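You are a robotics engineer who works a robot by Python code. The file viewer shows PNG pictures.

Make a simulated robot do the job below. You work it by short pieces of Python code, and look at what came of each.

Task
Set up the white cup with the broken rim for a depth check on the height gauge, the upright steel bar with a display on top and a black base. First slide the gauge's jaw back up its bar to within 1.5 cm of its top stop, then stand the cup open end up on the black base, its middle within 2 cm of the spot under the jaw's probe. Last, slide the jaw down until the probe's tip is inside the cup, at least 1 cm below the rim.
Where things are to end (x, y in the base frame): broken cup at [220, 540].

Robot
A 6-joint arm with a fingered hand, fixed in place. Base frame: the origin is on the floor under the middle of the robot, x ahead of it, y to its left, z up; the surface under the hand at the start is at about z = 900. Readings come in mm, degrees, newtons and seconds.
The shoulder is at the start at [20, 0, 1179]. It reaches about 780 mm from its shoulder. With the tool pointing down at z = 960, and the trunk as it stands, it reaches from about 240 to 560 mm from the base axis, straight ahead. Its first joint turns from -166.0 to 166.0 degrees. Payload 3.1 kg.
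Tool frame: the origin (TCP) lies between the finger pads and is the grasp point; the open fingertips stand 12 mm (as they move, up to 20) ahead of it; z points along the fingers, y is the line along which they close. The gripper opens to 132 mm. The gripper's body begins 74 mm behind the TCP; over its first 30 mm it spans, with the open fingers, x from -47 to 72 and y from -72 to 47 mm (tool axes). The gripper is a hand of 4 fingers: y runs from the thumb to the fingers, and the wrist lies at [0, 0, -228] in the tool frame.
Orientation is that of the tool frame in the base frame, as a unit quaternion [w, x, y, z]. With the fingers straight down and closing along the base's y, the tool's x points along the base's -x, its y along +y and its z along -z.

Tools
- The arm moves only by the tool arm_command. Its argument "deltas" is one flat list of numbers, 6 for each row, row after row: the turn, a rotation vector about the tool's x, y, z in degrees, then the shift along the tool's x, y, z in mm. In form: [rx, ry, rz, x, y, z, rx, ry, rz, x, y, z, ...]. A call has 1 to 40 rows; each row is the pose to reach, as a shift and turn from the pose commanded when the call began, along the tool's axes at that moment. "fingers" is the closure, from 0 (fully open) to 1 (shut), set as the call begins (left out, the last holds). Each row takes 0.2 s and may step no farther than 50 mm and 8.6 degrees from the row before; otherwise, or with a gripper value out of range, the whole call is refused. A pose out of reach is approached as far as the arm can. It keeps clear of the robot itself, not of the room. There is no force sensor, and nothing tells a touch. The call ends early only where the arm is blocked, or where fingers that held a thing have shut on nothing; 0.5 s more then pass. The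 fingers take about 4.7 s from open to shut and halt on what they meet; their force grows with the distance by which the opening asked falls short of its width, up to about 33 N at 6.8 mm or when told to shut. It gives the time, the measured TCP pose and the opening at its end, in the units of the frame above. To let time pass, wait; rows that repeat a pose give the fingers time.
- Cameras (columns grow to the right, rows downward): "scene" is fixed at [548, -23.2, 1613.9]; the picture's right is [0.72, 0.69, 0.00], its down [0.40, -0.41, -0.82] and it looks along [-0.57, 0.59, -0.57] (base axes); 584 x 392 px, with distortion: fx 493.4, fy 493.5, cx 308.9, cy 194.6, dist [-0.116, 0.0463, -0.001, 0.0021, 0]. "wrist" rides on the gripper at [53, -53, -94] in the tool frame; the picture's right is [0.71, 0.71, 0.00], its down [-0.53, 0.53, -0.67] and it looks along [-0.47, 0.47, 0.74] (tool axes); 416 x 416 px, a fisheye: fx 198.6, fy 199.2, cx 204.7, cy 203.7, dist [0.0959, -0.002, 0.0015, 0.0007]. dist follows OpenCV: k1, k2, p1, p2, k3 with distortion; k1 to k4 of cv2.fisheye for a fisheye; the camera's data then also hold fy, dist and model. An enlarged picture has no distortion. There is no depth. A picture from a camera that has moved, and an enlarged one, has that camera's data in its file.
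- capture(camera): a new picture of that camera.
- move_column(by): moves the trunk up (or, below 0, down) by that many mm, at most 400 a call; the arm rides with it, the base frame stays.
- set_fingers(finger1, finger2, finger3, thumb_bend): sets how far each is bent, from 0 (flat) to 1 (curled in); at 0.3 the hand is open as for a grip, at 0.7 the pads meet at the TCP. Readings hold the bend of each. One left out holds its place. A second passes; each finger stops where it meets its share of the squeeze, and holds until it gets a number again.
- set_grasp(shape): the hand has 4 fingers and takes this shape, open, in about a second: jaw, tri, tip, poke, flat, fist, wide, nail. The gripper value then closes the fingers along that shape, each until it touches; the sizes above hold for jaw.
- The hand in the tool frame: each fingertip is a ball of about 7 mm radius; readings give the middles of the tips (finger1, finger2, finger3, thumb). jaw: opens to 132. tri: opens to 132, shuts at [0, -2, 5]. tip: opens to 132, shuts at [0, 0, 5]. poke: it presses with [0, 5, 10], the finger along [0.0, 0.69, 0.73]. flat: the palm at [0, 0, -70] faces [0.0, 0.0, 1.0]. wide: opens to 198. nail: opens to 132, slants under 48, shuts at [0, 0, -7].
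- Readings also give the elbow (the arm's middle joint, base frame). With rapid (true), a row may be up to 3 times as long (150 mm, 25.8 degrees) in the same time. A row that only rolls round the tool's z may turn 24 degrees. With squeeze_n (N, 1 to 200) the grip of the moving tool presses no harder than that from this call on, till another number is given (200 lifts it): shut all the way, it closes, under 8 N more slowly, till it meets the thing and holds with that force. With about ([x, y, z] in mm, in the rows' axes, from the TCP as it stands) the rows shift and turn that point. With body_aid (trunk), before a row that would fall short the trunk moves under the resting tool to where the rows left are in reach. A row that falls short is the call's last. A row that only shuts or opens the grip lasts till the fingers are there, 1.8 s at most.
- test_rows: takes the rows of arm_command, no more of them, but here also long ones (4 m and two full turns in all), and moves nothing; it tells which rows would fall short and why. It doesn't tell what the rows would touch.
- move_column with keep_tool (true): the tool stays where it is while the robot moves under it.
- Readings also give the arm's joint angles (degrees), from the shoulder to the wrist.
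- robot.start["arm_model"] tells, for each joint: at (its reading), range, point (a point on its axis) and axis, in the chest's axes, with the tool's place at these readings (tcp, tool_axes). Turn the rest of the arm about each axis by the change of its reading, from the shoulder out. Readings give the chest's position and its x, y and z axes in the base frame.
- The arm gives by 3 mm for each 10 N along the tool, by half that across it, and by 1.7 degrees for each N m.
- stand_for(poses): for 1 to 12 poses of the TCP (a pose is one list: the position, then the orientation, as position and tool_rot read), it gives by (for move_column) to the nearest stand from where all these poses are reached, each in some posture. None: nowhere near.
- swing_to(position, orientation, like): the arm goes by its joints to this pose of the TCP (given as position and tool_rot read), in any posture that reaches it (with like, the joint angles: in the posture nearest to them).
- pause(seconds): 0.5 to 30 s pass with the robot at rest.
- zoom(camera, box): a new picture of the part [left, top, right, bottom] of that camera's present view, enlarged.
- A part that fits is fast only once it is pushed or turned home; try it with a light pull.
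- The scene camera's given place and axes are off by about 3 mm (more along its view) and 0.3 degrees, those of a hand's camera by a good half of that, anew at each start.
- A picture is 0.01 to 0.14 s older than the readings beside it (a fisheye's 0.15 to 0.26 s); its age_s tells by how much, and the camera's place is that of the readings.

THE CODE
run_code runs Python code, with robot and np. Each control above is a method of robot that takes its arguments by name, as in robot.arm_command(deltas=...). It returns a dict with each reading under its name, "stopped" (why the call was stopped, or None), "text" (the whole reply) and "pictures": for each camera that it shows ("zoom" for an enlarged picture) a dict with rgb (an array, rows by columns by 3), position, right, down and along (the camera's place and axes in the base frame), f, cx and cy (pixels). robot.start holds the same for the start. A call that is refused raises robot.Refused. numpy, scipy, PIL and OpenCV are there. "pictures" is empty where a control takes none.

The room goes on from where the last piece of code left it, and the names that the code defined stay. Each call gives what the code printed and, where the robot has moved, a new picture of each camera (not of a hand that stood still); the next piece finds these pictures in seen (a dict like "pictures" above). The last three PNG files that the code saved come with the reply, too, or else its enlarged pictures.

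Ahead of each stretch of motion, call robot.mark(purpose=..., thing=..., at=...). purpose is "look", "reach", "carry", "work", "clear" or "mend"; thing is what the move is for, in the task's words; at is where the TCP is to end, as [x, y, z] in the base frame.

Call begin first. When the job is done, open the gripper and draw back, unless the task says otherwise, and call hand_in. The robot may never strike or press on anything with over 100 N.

Request:
begin()

```text
The code runs in /workdir/runs/start0.
t: 0.0
position: [132.6, 348.2, 1335.8]
tool_rot: [0.0, 0.0, 1.0, 0.0]
finger_gap: 131.8
shape: jaw
bend: [0.3, 0.3, 0.3, 0.3]
fingertips: [[72.2, -0.2, 4.9], [-0.1, 71.7, 6.1], [-72.1, 0.7, 4.4], [0.5, -72.5, 4.8]]
joint angles: [-72.2, 21.2, 0.0, 44.5, 0.0, 114.3, -17.8]
elbow: [61.7, 123.8, 1425.8]
trunk travel left (down, up): [-303.0, 82.0]
chest position: [-0.0, 1.9, 1179.4]
chest axes: [[1.0, -0.0002, -0.0004], [0.0002, 1.0, -0.0016], [0.0004, 0.0016, 1.0]]
at 0 s; pictures: scene, wrist
```

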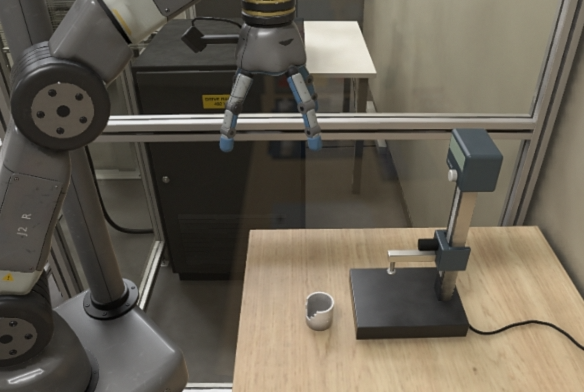

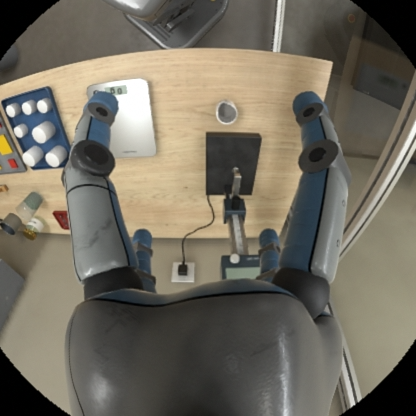

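```python
import pprint
for k,v in robot.start.items():
    if k!='pictures': print(k, v)
for c,p in robot.start['pictures'].items():
    print(c,{k:v for k,v in p.items() if k!='rgb'})
z1=robot.zoom(camera='scene',box=[290,110,530,350])
z2=robot.zoom(camera='scene',box=[375,205,485,315])
z3=robot.zoom(camera='wrist',box=[150,90,330,290])
for z in (z1,z2,z3):
    print({k:(v if k!='rgb' else v.shape) for k,v in z['pictures']['zoom'].items()})
```

```text
stopped None
text t: 0.0
position: [132.6, 348.2, 1335.8]
tool_rot: [0.0, 0.0, 1.0, 0.0]
finger_gap: 131.8
shape: jaw
bend: [0.3, 0.3, 0.3, 0.3]
fingertips: [[72.2, -0.2, 4.9], [-0.1, 71.7, 6.1], [-72.1, 0.7, 4.4], [0.5, -72.5, 4.8]]
joint angles: [-72.2, 21.2, 0.0, 44.5, 0.0, 114.3, -17.8]
elbow: [61.7, 123.8, 1425.8]
trunk travel left (down, up): [-303.0, 82.0]
chest position: [-0.0, 1.9, 1179.4]
chest axes: [[1.0, -0.0002, -0.0004], [0.0002, 1.0, -0.0016], [0.0004, 0.0016, 1.0]]
t 0.0
position [132.6, 348.2, 1335.8]
tool_rot [0.0, 0.0, 1.0, 0.0]
finger_gap 131.8
shape jaw
bend [0.3, 0.3, 0.3, 0.3]
fingertips [[72.2, -0.2, 4.9], [-0.1, 71.7, 6.1], [-72.1, 0.7, 4.4], [0.5, -72.5, 4.8]]
joint angles [-72.2, 21.2, 0.0, 44.5, 0.0, 114.3, -17.8]
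elbow [61.7, 123.8, 1425.8]
trunk travel left (down, up) [-303.0, 82.0]
chest position [-0.0, 1.9, 1179.4]
chest axes [[1.0, -0.0002, -0.0004], [0.0002, 1.0, -0.0016], [0.0004, 0.0016, 1.0]]
arm_model {'at': [-72.21, 21.18, 0.0, 44.45, 0.01, 114.33, -17.78], 'range': [[-164.0, 164.0], [-84.0, 118.0], [0.0, 0.0], [2.0, 147.0], [-164.0, 164.0], [-115.0, 115.0], [-172.0, 172.0]], 'point': [[19.6, -1.7, -150.4], [19.6, -1.9, 0.7], [28.6, 26.3, 77.6], [59.4, 122.0, 244.9], [79.2, 183.7, 311.3], [130.3, 343.0, 387.4], [130.4, 343.2, 317.4]], 'axis': [[0.0004, 0.0016, -1.0], [-0.9522, 0.3056, 0.0001], [0.0, 0.0, 0.0], [-0.9522, 0.3056, 0.0001], [0.2782, 0.8667, 0.4141], [-0.9522, 0.3055, 0.0003], [0.0004, 0.0022, -1.0]], 'slides': [False, False, False, False, False, False, False], 'tcp': [130.4, 343.5, 159.6], 'tool_axes': [[-1.0, 0.0002, -0.0004], [0.0002, 1.0, 0.0022], [0.0004, 0.0022, -1.0]]}
scene {'position': array([ 548. ,  -23.2, 1613.9]), 'right': array([0.7212, 0.6928, 0.    ]), 'down': array([ 0.3974, -0.4137, -0.8191]), 'along': array([-0.5675,  0.5907, -0.5736]), 'f': 493.4, 'cx': 308.9, 'cy': 194.6, 'fy': 493.5, 'dist': array([-0.116 ,  0.0463, -0.001 ,  0.0021,  0.    ]), 'model': 'radial', 'age_s': 0.029}
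wrist {'position': array([  77.5,  295.2, 1430.4]), 'right': array([-7.066e-01,  7.076e-01, -6.000e-04]), 'down': array([0.5259, 0.5258, 0.6686]), 'along': array([ 0.4735,  0.4721, -0.7436]), 'f': 198.6, 'cx': 204.7, 'cy': 203.7, 'fy': 199.2, 'dist': array([ 0.0959, -0.002 ,  0.0015,  0.0007]), 'model': 'fisheye', 'age_s': 0.189}
{'position': array([ 548. ,  -23.2, 1613.9]), 'right': array([0.7212, 0.6928, 0.    ]), 'down': array([ 0.3974, -0.4137, -0.8191]), 'along': array([-0.5675,  0.5907, -0.5736]), 'f': 782.1, 'cx': 126.6, 'cy': 136.9, 'age_s': 0.029, 'rgb': (391, 584, 3)}
{'position': array([ 548. ,  -23.2, 1613.9]), 'right': array([0.7212, 0.6928, 0.    ]), 'down': array([ 0.3974, -0.4137, -0.8191]), 'along': array([-0.5675,  0.5907, -0.5736]), 'f': 1716.5, 'cx': -135.3, 'cy': -36.3, 'age_s': 0.029, 'rgb': (391, 584, 3)}
{'position': array([  77.5,  295.2, 1430.4]), 'right': array([-7.066e-01,  7.076e-01, -6.000e-04]), 'down': array([0.5259, 0.5258, 0.6686]), 'along': array([ 0.4735,  0.4721, -0.7436]), 'f': 347.3, 'cx': 127.6, 'cy': 240.5, 'age_s': 0.189, 'rgb': (416, 416, 3)}
at 0 s; pictures: 002_zoom.png, 003_zoom.png, 004_zoom.png
```

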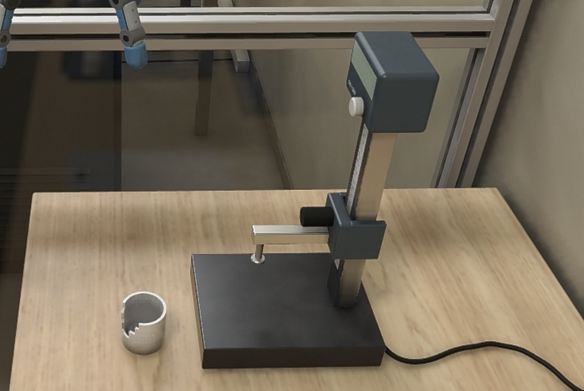

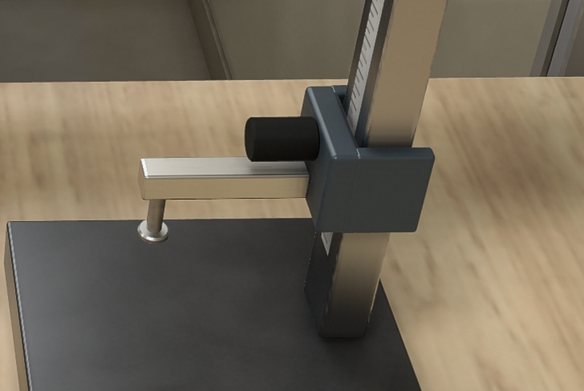

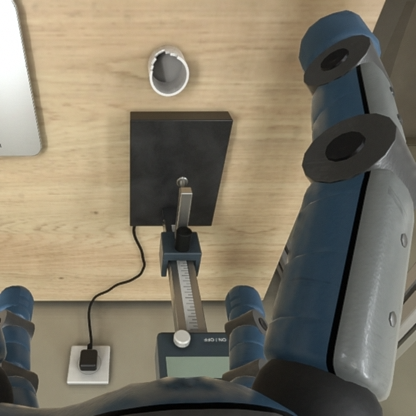

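```python
from PIL import Image, ImageDraw
import cv2
from scipy.spatial.transform import Rotation as Rot
Z={}
def zoom(name,cam,box,scale=2,grid=True):
    p=robot.zoom(camera=cam,box=box)['pictures']['zoom']
    Z[name]=p
    show(name,p,scale,grid=grid)
    return p
def show(name,p,scale=2,pts=None,grid=True,lines=None):
    im=Image.fromarray(np.asarray(p['rgb']).astype(np.uint8))
    w,h=im.size
    im=im.resize((w*scale,h*scale),Image.BICUBIC)
    d=ImageDraw.Draw(im)
    if grid:
        for u in range(0,w,50):
            d.line([((u+.5)*scale,0),((u+.5)*scale,8)],fill=(255,255,0)); d.text(((u+.5)*scale+2,8),str(u),fill=(255,255,0))
        for v in range(0,h,50):
            d.line([(0,(v+.5)*scale),(8,(v+.5)*scale)],fill=(255,255,0)); d.text((10,(v+.5)*scale),str(v),fill=(255,255,0))
    if pts is not None:
        for P in pts:
            u,v=(proj(p,P)+.5)*scale
            d.ellipse([u-1.5,v-1.5,u+1.5,v+1.5],fill=(255,0,0))
    if lines is not None:
        for A,B in lines:
            q=[tuple((proj(p,np.array(A)*(1-t)+np.array(B)*t)+.5)*scale) for t in np.linspace(0,1,6)]
            d.line(q,fill=(0,255,0))
    im.save(name+'.png')
def ray(p,u,v):
    fy=p.get('fy',p['f'])
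    if 'dist' in p:
        K=np.array([[p['f'],0,p['cx']],[0,fy,p['cy']],[0,0,1]])
        pt=np.array([[[u,v]]],float)
        if p['model']=='fisheye':
            x,y=cv2.fisheye.undistortPoints(pt,K,np.array(p['dist']))[0,0]
        else:
            x,y=cv2.undistortPoints(pt,K,np.array(p['dist']))[0,0]
    else:
        x=(u-p['cx'])/p['f'];y=(v-p['cy'])/fy
    d=x*np.array(p['right'])+y*np.array(p['down'])+np.array(p['along'])
    return np.array(p['position'],float),d/np.linalg.norm(d)
def proj(p,P):
    q=np.array(P,float)-p['position']
    c=np.array([q@p['right'],q@p['down'],q@p['along']])
    fy=p.get('fy',p['f'])
    if 'dist' in p:
        K=np.array([[p['f'],0,p['cx']],[0,fy,p['cy']],[0,0,1]])
        if p['model']=='fisheye':
            r=np.hypot(c[0],c[1]); th=np.arctan2(r,c[2]); k=p['dist']
            td=th*(1+k[0]*th**2+k[1]*th**4+k[2]*th**6+k[3]*th**8)
            return np.array([p['cx']+p['f']*td*c[0]/r,p['cy']+fy*td*c[1]/r])
        return cv2.projectPoints(c[None],np.zeros(3),np.zeros(3),K,np.array(p['dist']))[0][0,0]
    return np.array([p['cx']+p['f']*c[0]/c[2],p['cy']+fy*c[1]/c[2]])
def onz(p,u,v,z):
    o,d=ray(p,u,v); return o+d*(z-o[2])/d[2]
def tri(*obs):
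    A=np.zeros((3,3));b=np.zeros(3);rs=[]
    for p,u,v in obs:
        o,d=ray(p,u,v);M=np.eye(3)-np.outer(d,d);A+=M;b+=M@o;rs.append((o,M))
    X=np.linalg.solve(A,b)
    return X.round(1),[round(float(np.linalg.norm(M@(X-o))),1) for o,M in rs]
zoom('s_cup','scene',[275,280,372,345])
zoom('s_jaw','scene',[378,220,483,290])
zoom('s_top','scene',[410,120,530,200])
```

```text
at 0 s; pictures: s_cup.png, s_jaw.png, s_top.png
```

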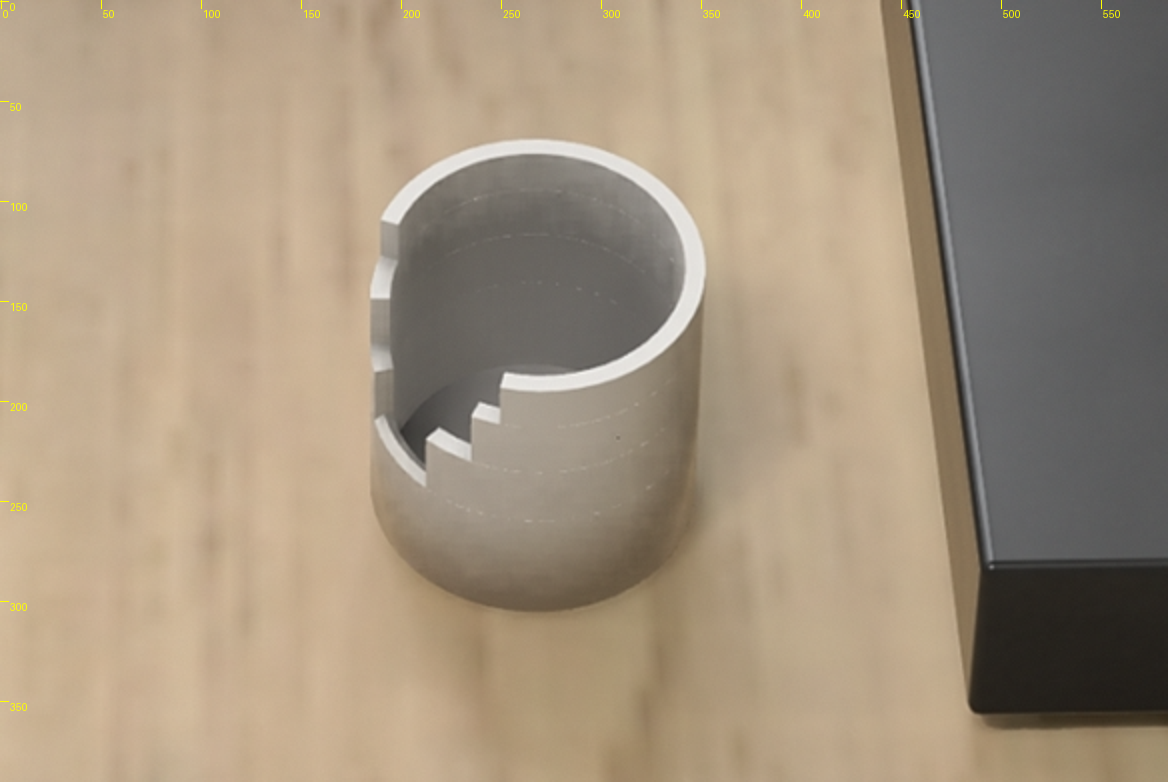

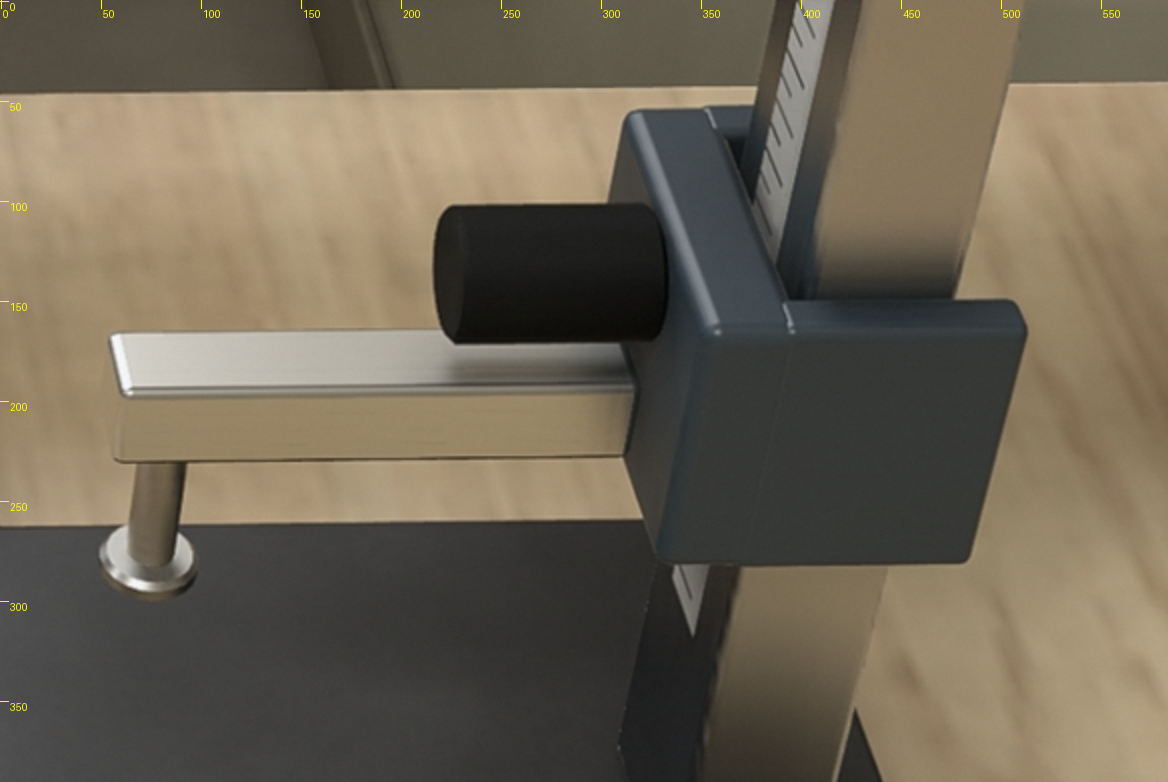

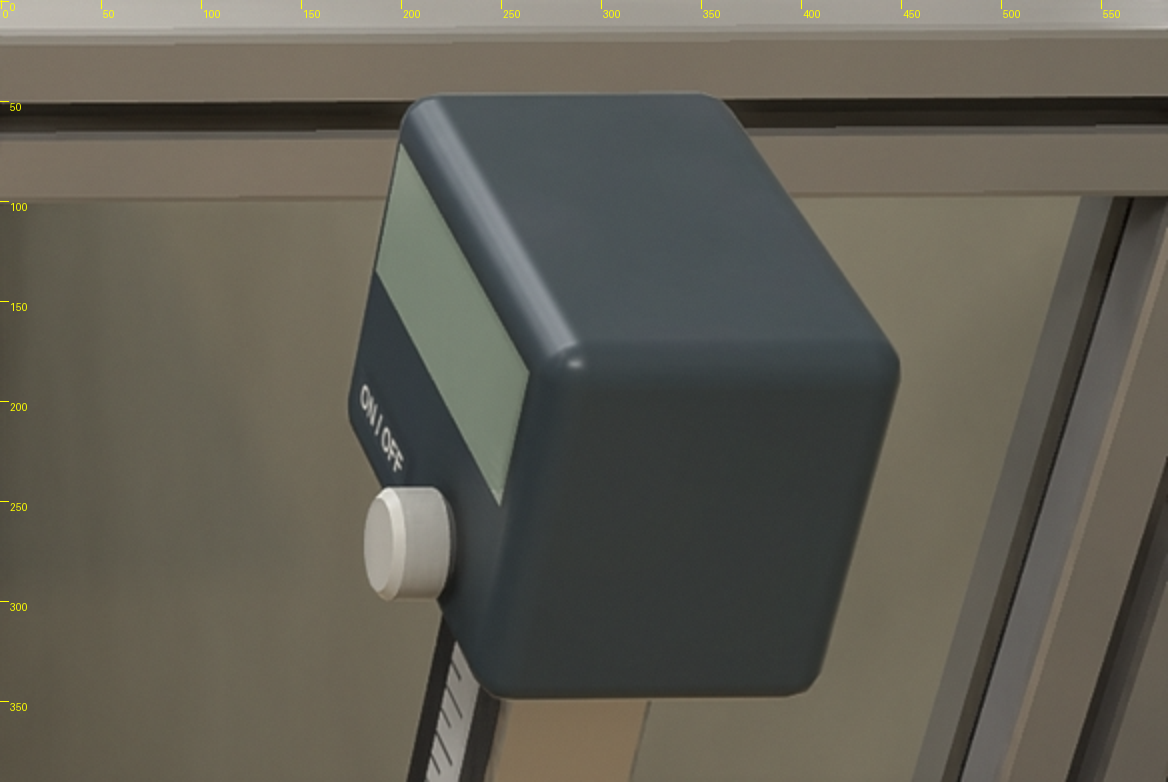

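```python
zoom('w_cup','wrist',[195,80,265,150])
zoom('w_jaw','wrist',[200,160,270,230])
zoom('w_top','wrist',[205,220,275,290])
```

```text
at 0 s; pictures: w_cup.png, w_jaw.png, w_top.png
```

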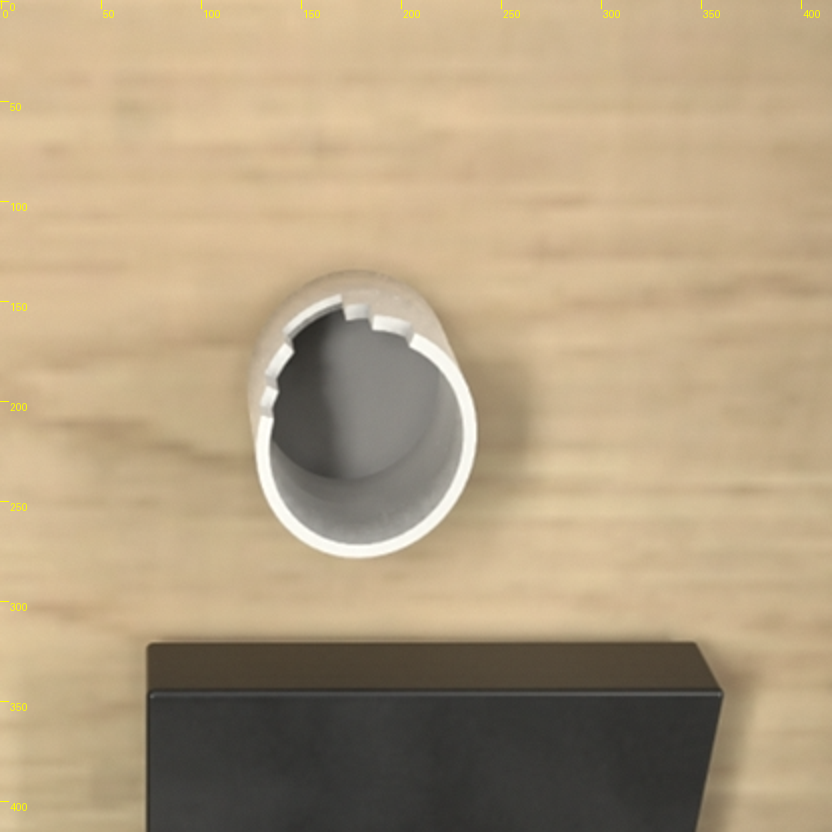

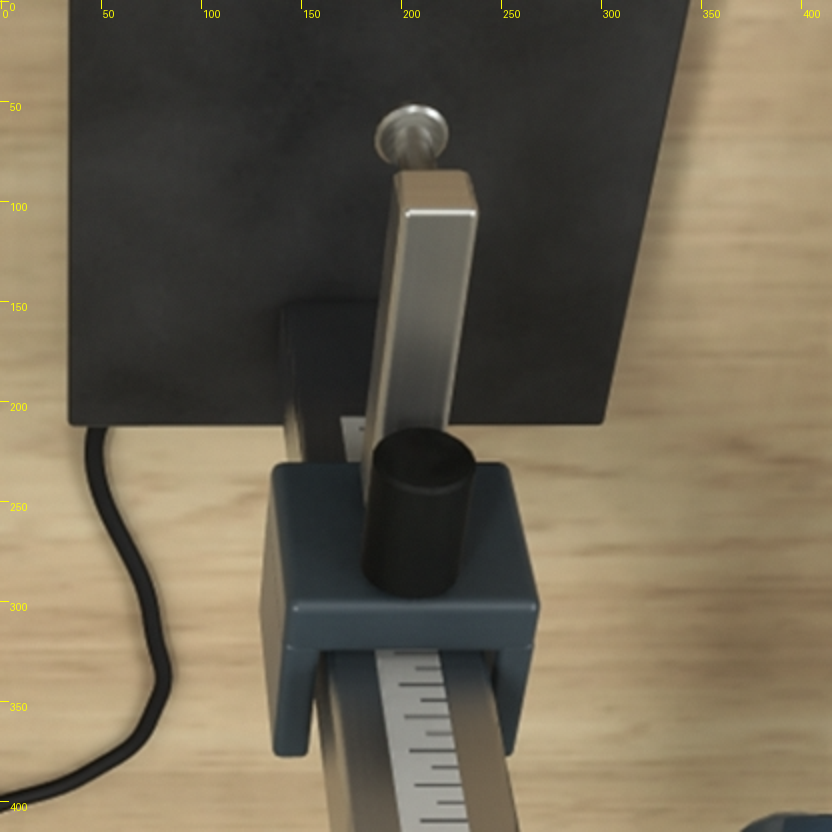

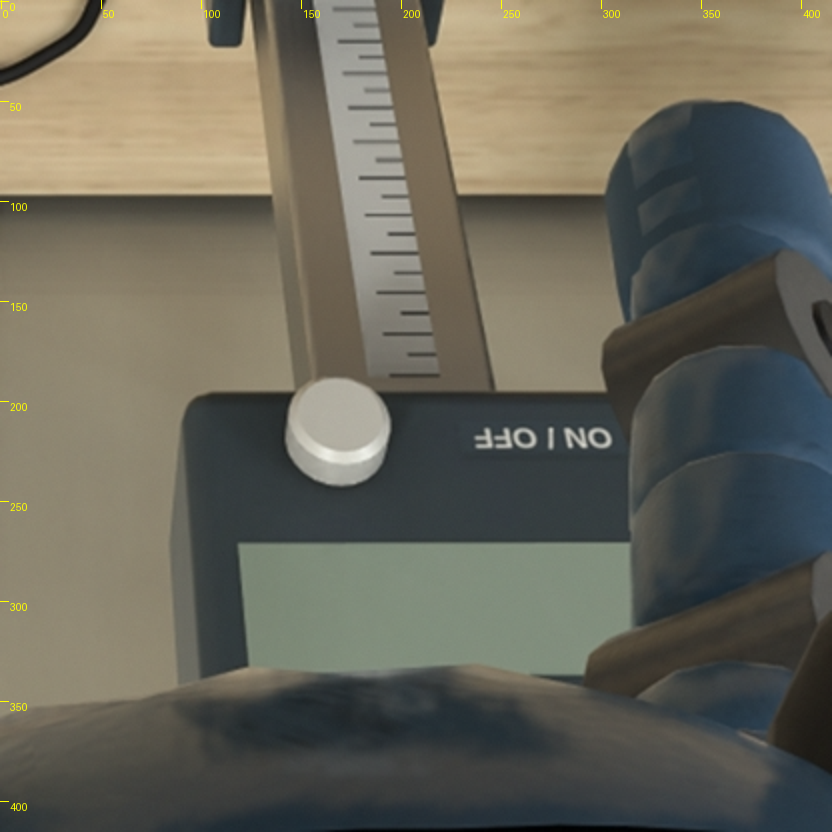

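```python
def T(n1,a,n2,b):
    return tri((Z[n1],a[0]/2-.5,a[1]/2-.5),(Z[n2],b[0]/2-.5,b[1]/2-.5))
e_r=np.array([1,1,0])/2**.5; e_s=np.array([-1,1,0])/2**.5; e_z=np.array([0,0,1.])
def G(P): P=np.array(P,float); return np.array([P@e_r,P@e_s,P[2]]).round(1)
def W(r,s,z): return r*e_r+s*e_s+z*e_z
for nm,n1,a,n2,b in [
 ('base top front near','s_cup',(990,566),'w_cup',(150,694)),
 ('base bot front near','s_cup',(973,713),'w_cup',(148,644)),
 ('cup rim near end outer','s_cup',(501,388),'w_cup',(259,416)),
 ('cup rim far end outer','s_cup',(381,221),'w_cup',(415,332)),
 ('cup notch near outer','s_cup',(425,487),'w_cup',(283,332)),
 ('arm top front near','s_jaw',(124,394),'w_jaw',(404,213)),
 ('arm top front far','s_jaw',(112,334),'w_jaw',(476,213)),
 ('slider top front near','s_jaw',(713,332),'w_jaw',(291,606)),
 ('slider top front far','s_jaw',(628,113),'w_jaw',(537,606)),
 ('slider bot front near','s_jaw',(659,562),'w_jaw',(274,464)),
 ('slider top back near','s_jaw',(1026,329),'w_jaw',(274,755)),
 ('probe foot','s_jaw',(148,562),'w_jaw',(411,135)),
 ('knob face','s_jaw',(450,274),'w_jaw',(424,460)),
 ('button face','s_top',(381,544),'w_top',(338,415)),
 ('screen low near','s_top',(500,505),'w_top',(238,543)),
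]:
    X,e=T(n1,a,n2,b); print(nm,X,G(X),e)
zoom('s_base','scene',[340,250,480,350])
zoom('s_bar','scene',[380,160,530,260])
```

```text
base top front near [220.3 442.1 940.6] [468.4 156.8 940.6] [1.8, 1.8]
base bot front near [220.2 441.4 908.2] [467.8 156.4 908.2] [2.1, 2.1]
cup rim near end outer [153.  409.6 952.4] [397.8 181.4 952.4] [2.0, 2.0]
cup rim far end outer [116.6 421.6 951.6] [380.6 215.7 951.6] [1.9, 1.9]
cup notch near outer [140.8 406.6 923.4] [387.1 187.9 923.4] [2.4, 2.4]
arm top front near [ 211.8  527.3 1046.6] [ 522.6  223.1 1046.6] [2.0, 2.0]
arm top front far [ 201.7  537.9 1046.1] [ 523.   237.7 1046.1] [2.0, 2.0]
slider top front near [ 284.4  572.8 1074.7] [ 606.1  203.9 1074.7] [1.7, 1.7]
slider top front far [ 246.5  610.1 1074.6] [ 605.7  257.1 1074.6] [2.1, 2.1]
slider bot front near [ 284.1  571.8 1027.8] [ 605.2  203.4 1027.8] [2.1, 2.1]
slider top back near [ 318.4  605.7 1075.2] [ 653.4  203.2 1075.2] [1.7, 1.7]
probe foot [ 213.1  539.1 1003. ] [ 531.9  230.5 1003. ] [2.1, 2.1]
knob face [ 242.3  568.2 1064.2] [ 573.1  230.4 1064.2] [2.0, 2.0]
button face [ 271.3  571.9 1215.4] [ 596.2  212.6 1215.4] [1.3, 1.3]
screen low near [ 291.8  566.1 1234.3] [ 606.6  194.  1234.3] [1.3, 1.3]
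at 0 s; pictures: s_base.png, s_bar.png
```

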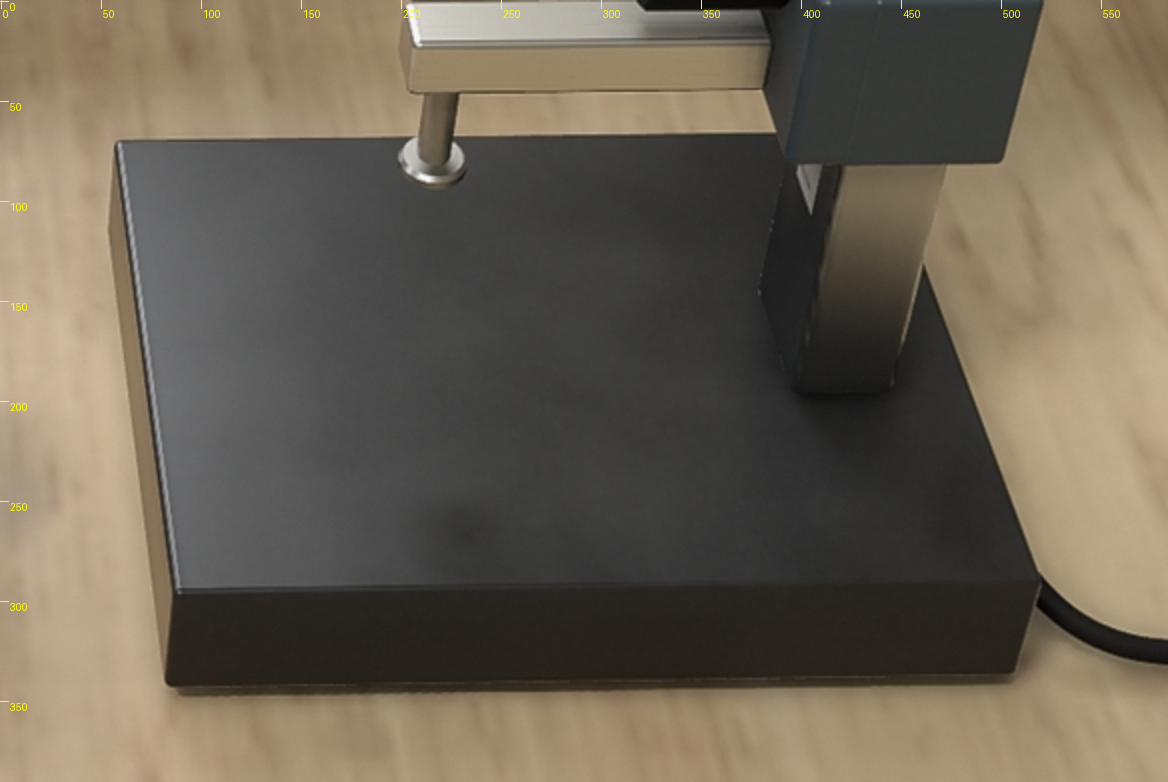

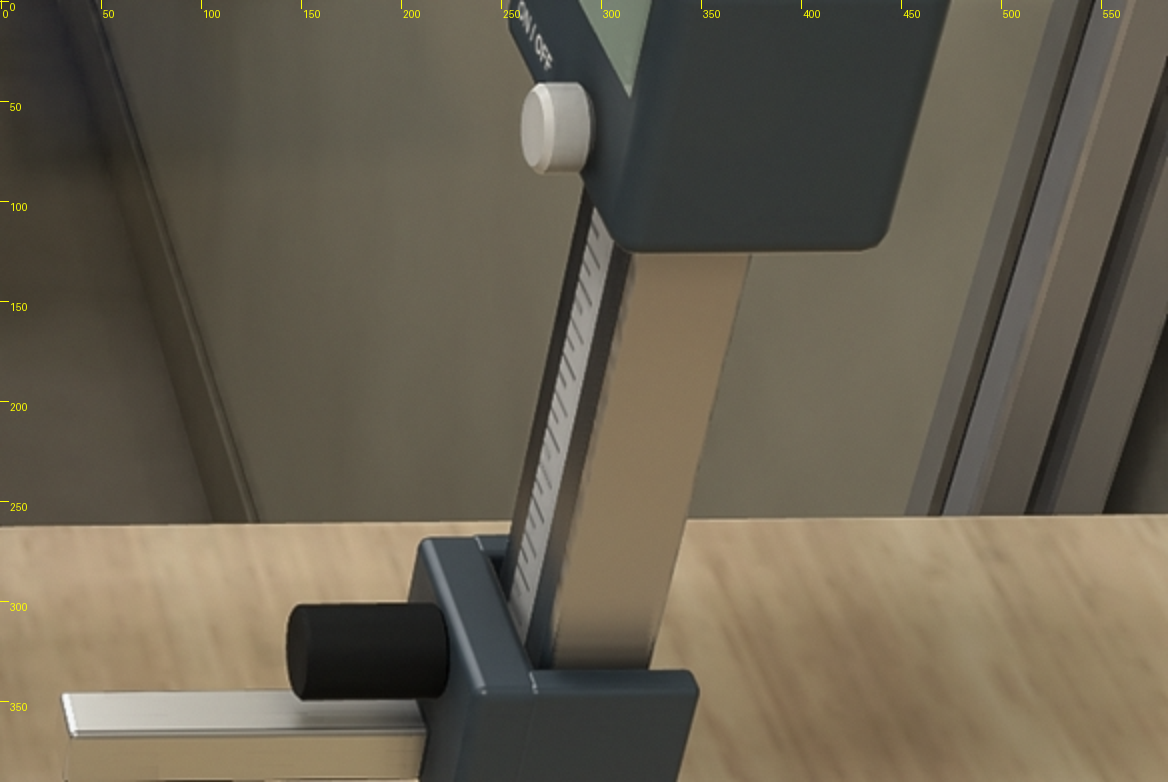

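```python
def Rq(q): return Rot.from_quat([q[1],q[2],q[3],q[0]]).as_matrix()
st=robot.start
def tipsW(st):
    R=Rq(st['tool_rot']); return [np.array(st['position'])+R@np.array(t) for t in st['fingertips']]
p=zoom('s_hand','scene',[140,0,380,160]); show('s_hand',p,pts=tipsW(st))
p=zoom('s_tips','scene',[205,85,335,165]); show('s_tips',p,pts=tipsW(st))
show('w0',st['pictures']['wrist'],scale=3,pts=tipsW(st))
print(tipsW(st))
```

```text
[array([  60.4,  348. , 1330.9]), array([ 132.7,  419.9, 1329.7]), array([ 204.7,  348.9, 1331.4]), array([ 132.1,  275.7, 1331. ])]
at 0 s; pictures: s_hand.png, s_tips.png, w0.png
```

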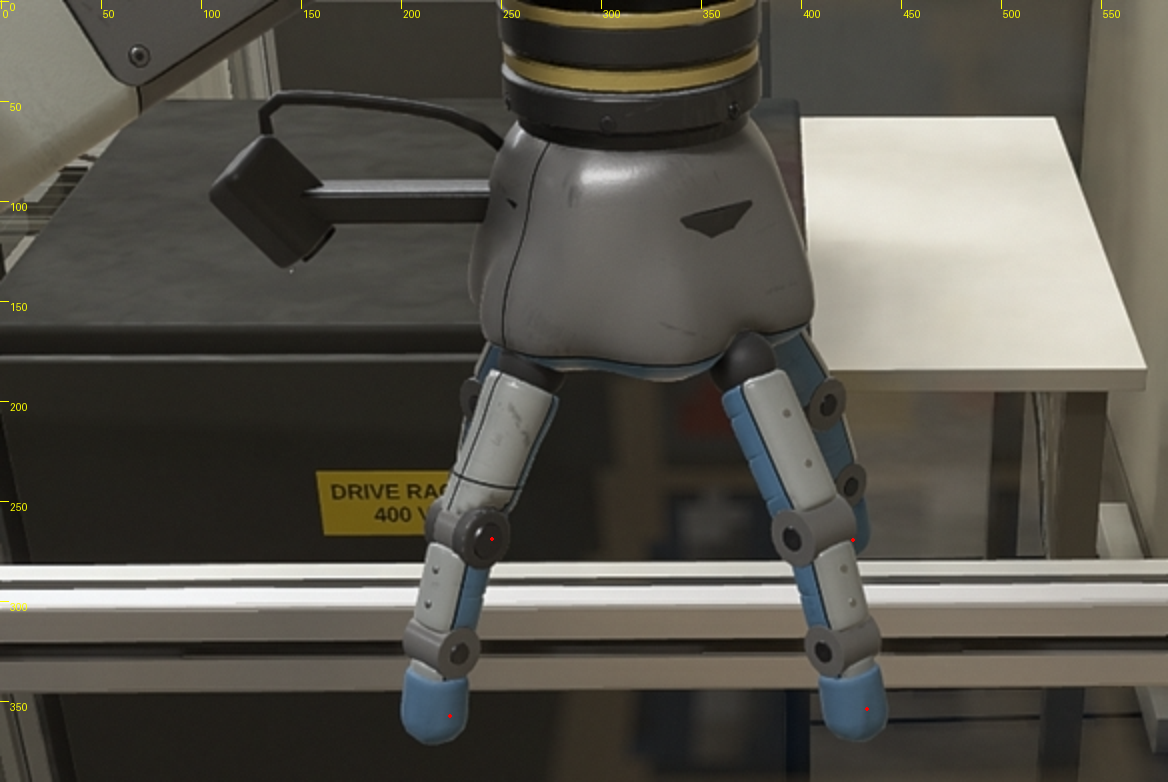

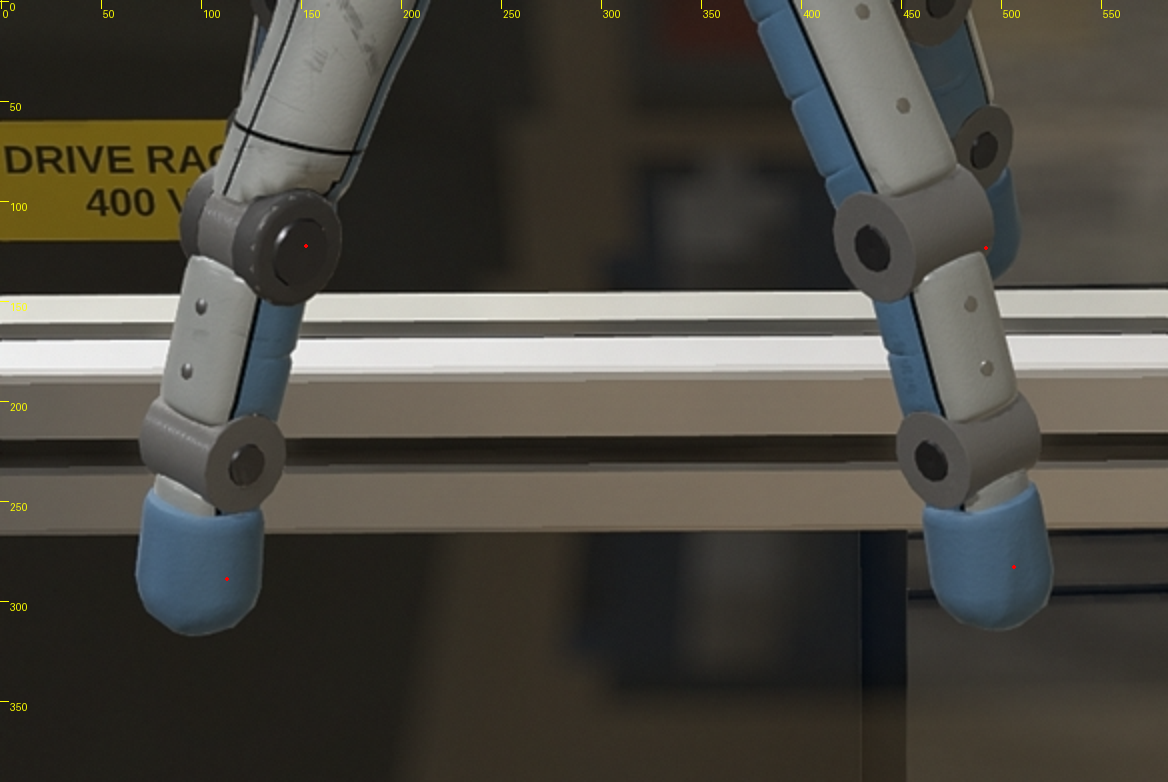

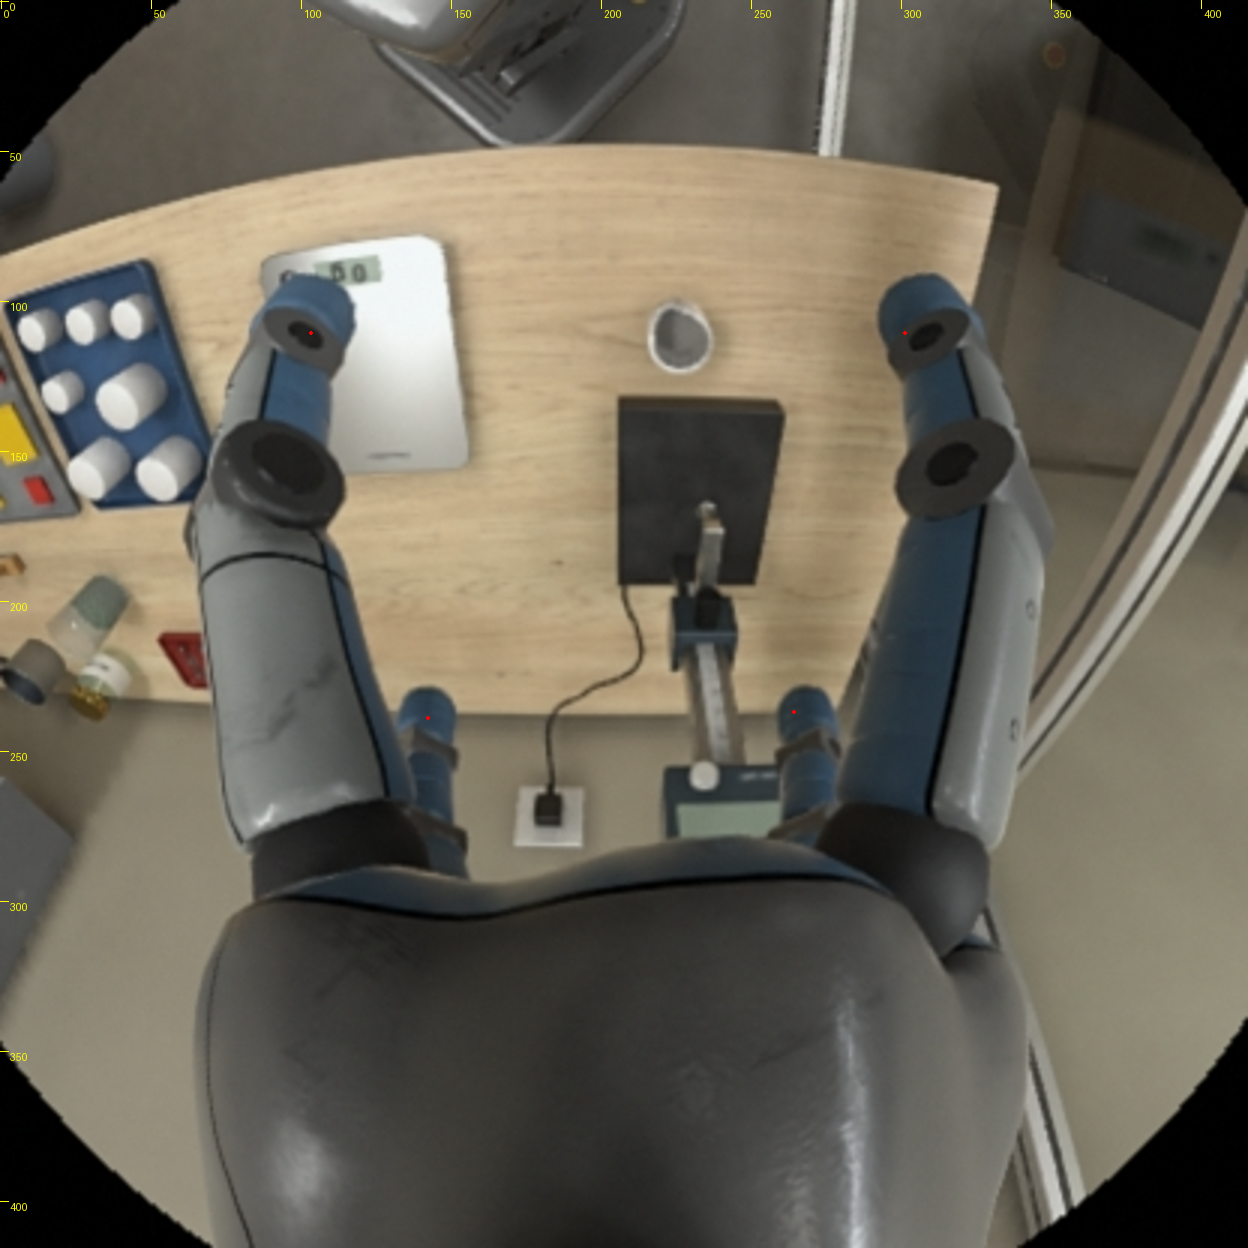

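```python
def onplane(p,a,n,c,sc=2):
    o,d=ray(p,a[0]/sc-.5,a[1]/sc-.5); n=np.array(n,float); return o+d*(c-o@n)/(d@n)
R0=Rq(st['tool_rot']);P0=np.array(st['position'])
p=dict(Z['s_hand']); p['position']=p['position']+2.8*p['right']
for nm,a in [('base',(745,365)),('j2',(815,525)),('j3',(843,643)),('tip',(854,708))]:
    print('f3',nm,(R0.T@(onplane(p,a,[0,1,0],348.2)-P0)).round(1))
for nm,a in [('base',(528,366)),('j2',(468,528)),('j3',(441,647)),('tip',(434,711))]:
    print('th',nm,(R0.T@(onplane(p,a,[1,0,0],132.6)-P0)).round(1))
for nm,a in [('cam out',(210,192)),('cam low',(290,268)),('cam top',(268,135)),('wrist l',(502,60)),('wrist r',(762,60)),('palm l',(470,290)),('palm r',(812,290))]:
    X=onplane(p,a,e_s,P0@e_s); print(nm,G(X-P0))
# display
for nm,a in [('disp bottom edge',(650,697)),('disp back edge',(860,530)),('disp top edge',(730,362)),('front edge',(530,530))]:
    print(nm,G(onplane(Z['s_top'],a,e_s,186.5)))
print('disp bottom from wrist',G(onplane(Z['w_top'],(520,393),e_r,611)),'scale top',G(onplane(Z['w_top'],(415,376),e_r,624)))
print('disp left from wrist',G(onplane(Z['w_top'],(185,543),e_r,611)))
print('scale bottom',G(onplane(Z['s_jaw'],(694,636),e_s,223)))
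print('bar',G(onplane(Z['s_base'],(795,393),e_z,940.6)),G(onplane(Z['s_base'],(893,390),e_z,940.6)),G(onplane(Z['s_base'],(760,295),e_z,940.6)))
for a in [(119,142),(178,591),(1041,579)]: print('base',G(onplane(Z['s_base'],a,e_z,940.6)))
print('knob',[G(onplane(Z['s_jaw'],a,e_s,230.4)) for a in [(550,204),(550,343)]], 139/2/Z['s_jaw']['f']*((W(590,230,1064)-p['position'])@p['along']))
print('arm',[G(onplane(Z['s_jaw'],a,e_s,222.6)) for a in [(300,394),(300,460)]])
print('foot',[G(onplane(Z['s_jaw'],a,e_s,230.4)) for a in [(99,558),(197,562),(148,600),(148,523)]])
# cup rim
from scipy.optimize import least_squares
rim_s=[(381,221),(420,176),(480,146),(535,139),(600,149),(660,182),(695,225),(705,270),(690,320),(650,360),(600,383),(545,391),(502,388)]
rim_w=[(259,416),(256,460),(270,510),(305,545),(355,558),(410,543),(455,502),(477,435),(462,375),(415,332)]
for z in (948,950,952,954):
  for nm,pts in (('s_cup',rim_s),('w_cup',rim_w)):
    Q=np.array([G(onplane(Z[nm],a,e_z,z)) for a in pts])
    r=least_squares(lambda c:np.hypot(Q[:,0]-c[0],Q[:,1]-c[1])-c[2],[405,206,25]); print(z,nm,r.x.round(1),np.abs(r.fun).max().round(2))
```

```text
f3 base [-35.8   0.  -74.7]
f3 j2 [-58.8   0.  -41. ]
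f3 j3 [-68.2   0.  -12.8]
f3 tip [-72.    0.    3.8]
th base [ -0.  -36.6 -75.1]
th j2 [ -0.  -58.5 -40.9]
th j3 [ -0.  -70.  -13.4]
th tip [ -0.  -74.1   2.6]
cam out [-100.7    0.   108.5]
cam low [-84.2   0.   90.2]
cam top [-85.2   0.  121.6]
wrist l [-29.4   0.  138.2]
wrist r [ 30.3   0.  137.9]
palm l [-41.4   0.   84.5]
palm r [41.6  0.  83.9]
disp bottom edge [ 633.4  186.5 1201.9]
disp back edge [ 659.5  186.5 1232.5]
disp top edge [ 633.3  186.5 1262.5]
front edge [ 608.8  186.5 1233.2]
disp bottom from wrist [ 611.   250.  1202.7] scale top [ 624.   233.8 1190.4]
disp left from wrist [ 611.   185.6 1233.3]
scale bottom [619.9 223.  990.1]
bar [621.  212.8 940.6] [644.8 213.2 940.6] [620.  245.  940.6]
base [466.1 302.5 940.6]
base [466.6 156.  940.6]
base [663.7 155.5 940.6]
knob [array([ 585.8,  230.4, 1076.4]), array([ 589.8,  230.4, 1047.7])] 21.760204087504615
arm [array([ 549. ,  222.6, 1044.7]), array([ 550.6,  222.6, 1030.6])]
foot [array([ 522.3,  230.4, 1002.4]), array([ 538.5,  230.4, 1001.2]), array([531.3, 230.4, 992.8]), array([ 529.6,  230.4, 1010. ])]
948 s_cup [402.6 209.   25.5] 0.17
948 w_cup [407.4 207.4  25.9] 0.28
950 s_cup [402.5 207.2  25.4] 0.18
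950 w_cup [406.8 207.1  25.7] 0.28
952 s_cup [402.4 205.4  25.3] 0.19
952 w_cup [406.2 206.9  25.6] 0.25
954 s_cup [402.3 203.5  25.2] 0.2
954 w_cup [405.6 206.7  25.5] 0.26
at 0 s; pictures: none, as the robot has not moved
```

```python
def Rphi(phi,yaw=0): return Rot.from_rotvec(np.radians(yaw)*e_z).as_matrix()@Rot.from_rotvec(-np.radians(phi)*e_s).as_matrix()@R0
cmd=np.array([P0@e_r,P0@e_s,P0[2],0.0])   # r,s,z,phi
def pose(q): return W(*q[:3]),Rphi(q[3])
def rows(qs,q0=None):
    Pa,Ra=pose(cmd if q0 is None else q0); out=[]
    for q in qs:
        P,R=pose(q)
        out+=list(np.degrees(Rot.from_matrix(Ra.T@R).as_rotvec()))+list(Ra.T@(P-Pa))
    return [round(float(x),3) for x in out]
from math import comb
def bez(ctrl,n,ease=True):
    C=np.array(ctrl,float);m=len(C)-1
    t=np.arange(1,n+1)/n
    if ease: t=0.35*t+0.65*(3*t**2-2*t**3)
    return [sum(comb(m,i)*(1-u)**(m-i)*u**i*C[i] for i in range(m+1)) for u in t]
def steps(qs,q0=None):
    Q=np.vstack([cmd if q0 is None else q0]+list(qs));d=np.diff(Q,axis=0)
    return np.linalg.norm(d[:,:3],axis=1).max().round(1),np.abs(d[:,3]).max().round(1)
log=[]
def rep(r):
    global last
    last=r; log.append(r)
    P,R=pose(cmd); Rm=Rq(r['tool_rot'])
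    print('t',r['t'],'stopped',r['stopped'],'pos',G(r['position']),'err',G(np.array(r['position'])-P),'roterr',G(np.degrees(Rot.from_matrix(Rm@R.T).as_rotvec())))
    print(' gap',r['finger_gap'],'bend',r['bend'],'tips',r['fingertips'])
    print(' tipsG',[list(map(float,G(t))) for t in tipsW(r)]); print(' joints',r['joint angles'],'elbow',r['elbow'],'chest',r['chest position'])
def go(qs,**kw):
    global cmd
    r=robot.arm_command(deltas=rows(qs),**kw); cmd=np.array(qs[-1],float); rep(r); return r
PH=65
path=bez([cmd,[380,205,1230,35],[440,230.5,1135,PH],[490,230.5,1110,PH]],16)
print(steps(path))
print(robot.test_rows(deltas=rows(path+[[577,230.5,1068,PH],[577,230.5,1190,PH],[480,230,1190,PH],[380,207,1000,28],[402,207,940,28],[528,230,985,28],[460,230,1100,45],[577,230.5,1190,PH],[577,230.5,1035,PH]]))['text'])
```

```text
(np.float64(26.0), np.float64(6.9))
every row is in reach
fingertips at the last pose, as now bent (base frame): [[195.0, 593.0, 988.0], [226.0, 624.0, 1080.0], [298.0, 552.0, 1080.0], [268.0, 520.0, 987.0]]
at 0 s; pictures: scene, wrist
```

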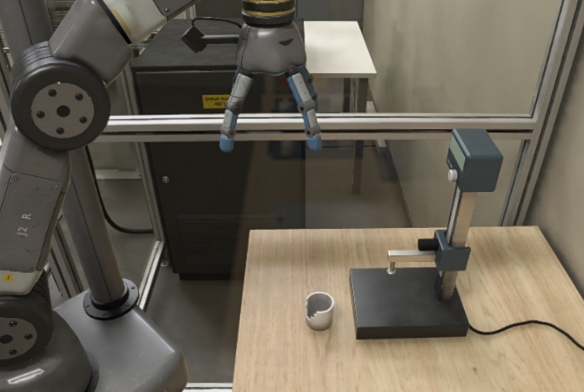

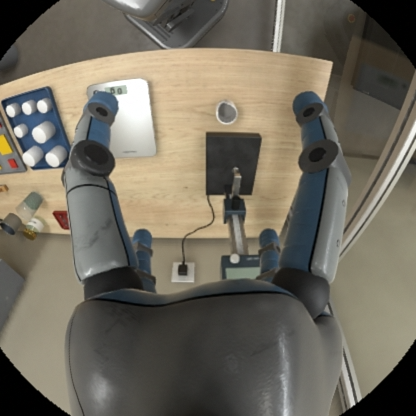

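```python
path=bez([cmd,[380,205,1230,35],[455,230.5,1127,PH],[505,230.5,1103,PH]],16)
print(steps(path))
robot.mark(purpose='reach',thing="the gauge's jaw",at=[float(x) for x in W(577,230.5,1068).round(0)])
r=go(path,fingers=0.56)
```

```text
(np.float64(27.6), np.float64(6.9))
t 3.8 stopped None pos [ 502.8  230.6 1104.3] err [-2.2  0.1  1.3] roterr [-0.2  0.2  0. ]
 gap 57.9 bend [0.53, 0.53, 0.53, 0.53] tips [[34.7, -0.2, 5.5], [0.6, 35.0, 5.9], [-34.6, -0.1, 5.5], [-0.1, -35.7, 6.1]]
 tipsG [[497.3, 254.9, 1079.5], [518.5, 255.8, 1123.7], [518.2, 206.1, 1124.1], [497.6, 205.2, 1079.0]]
 joints [-86.1, 32.8, 0.0, 108.5, -114.2, 40.8, 95.8] elbow [32.5, 177.8, 1391.5] chest [-0.1, 2.2, 1179.4]
at 4 s; pictures: scene, wrist
```

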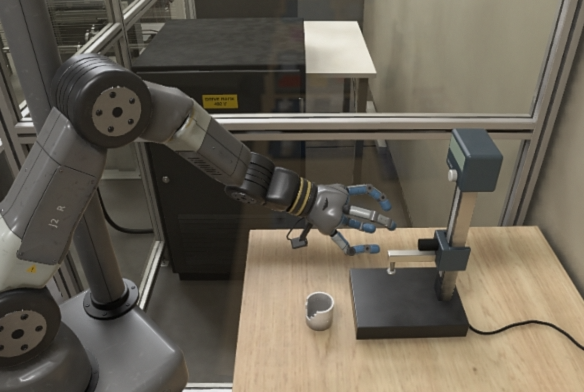

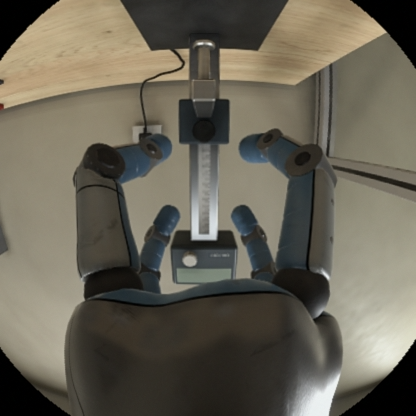

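```python
p=zoom('w1_jaw','wrist',[145,35,265,155]); show('w1_jaw',p,pts=[W(573,230.4,1063),W(531.9,230.5,1002),W(522.6,223,1046),W(523,237.7,1046),W(606,203.9,1074.7),W(606,257.1,1074.7)])
print(G(p['position']),p['along'])
p=zoom('w1_top','wrist',[155,190,255,290]); show('w1_top',p,pts=[W(596.2,212.6,1215.4),W(606.6,194,1234.3)]+tipsW(last))
p=zoom('s1','scene',[320,175,480,283]); show('s1',p,pts=tipsW(last))
```

```text
[ 386.4  231.1 1075.4] [0.6771 0.6771 0.2884]
at 4 s; pictures: w1_jaw.png, w1_top.png, s1.png
```

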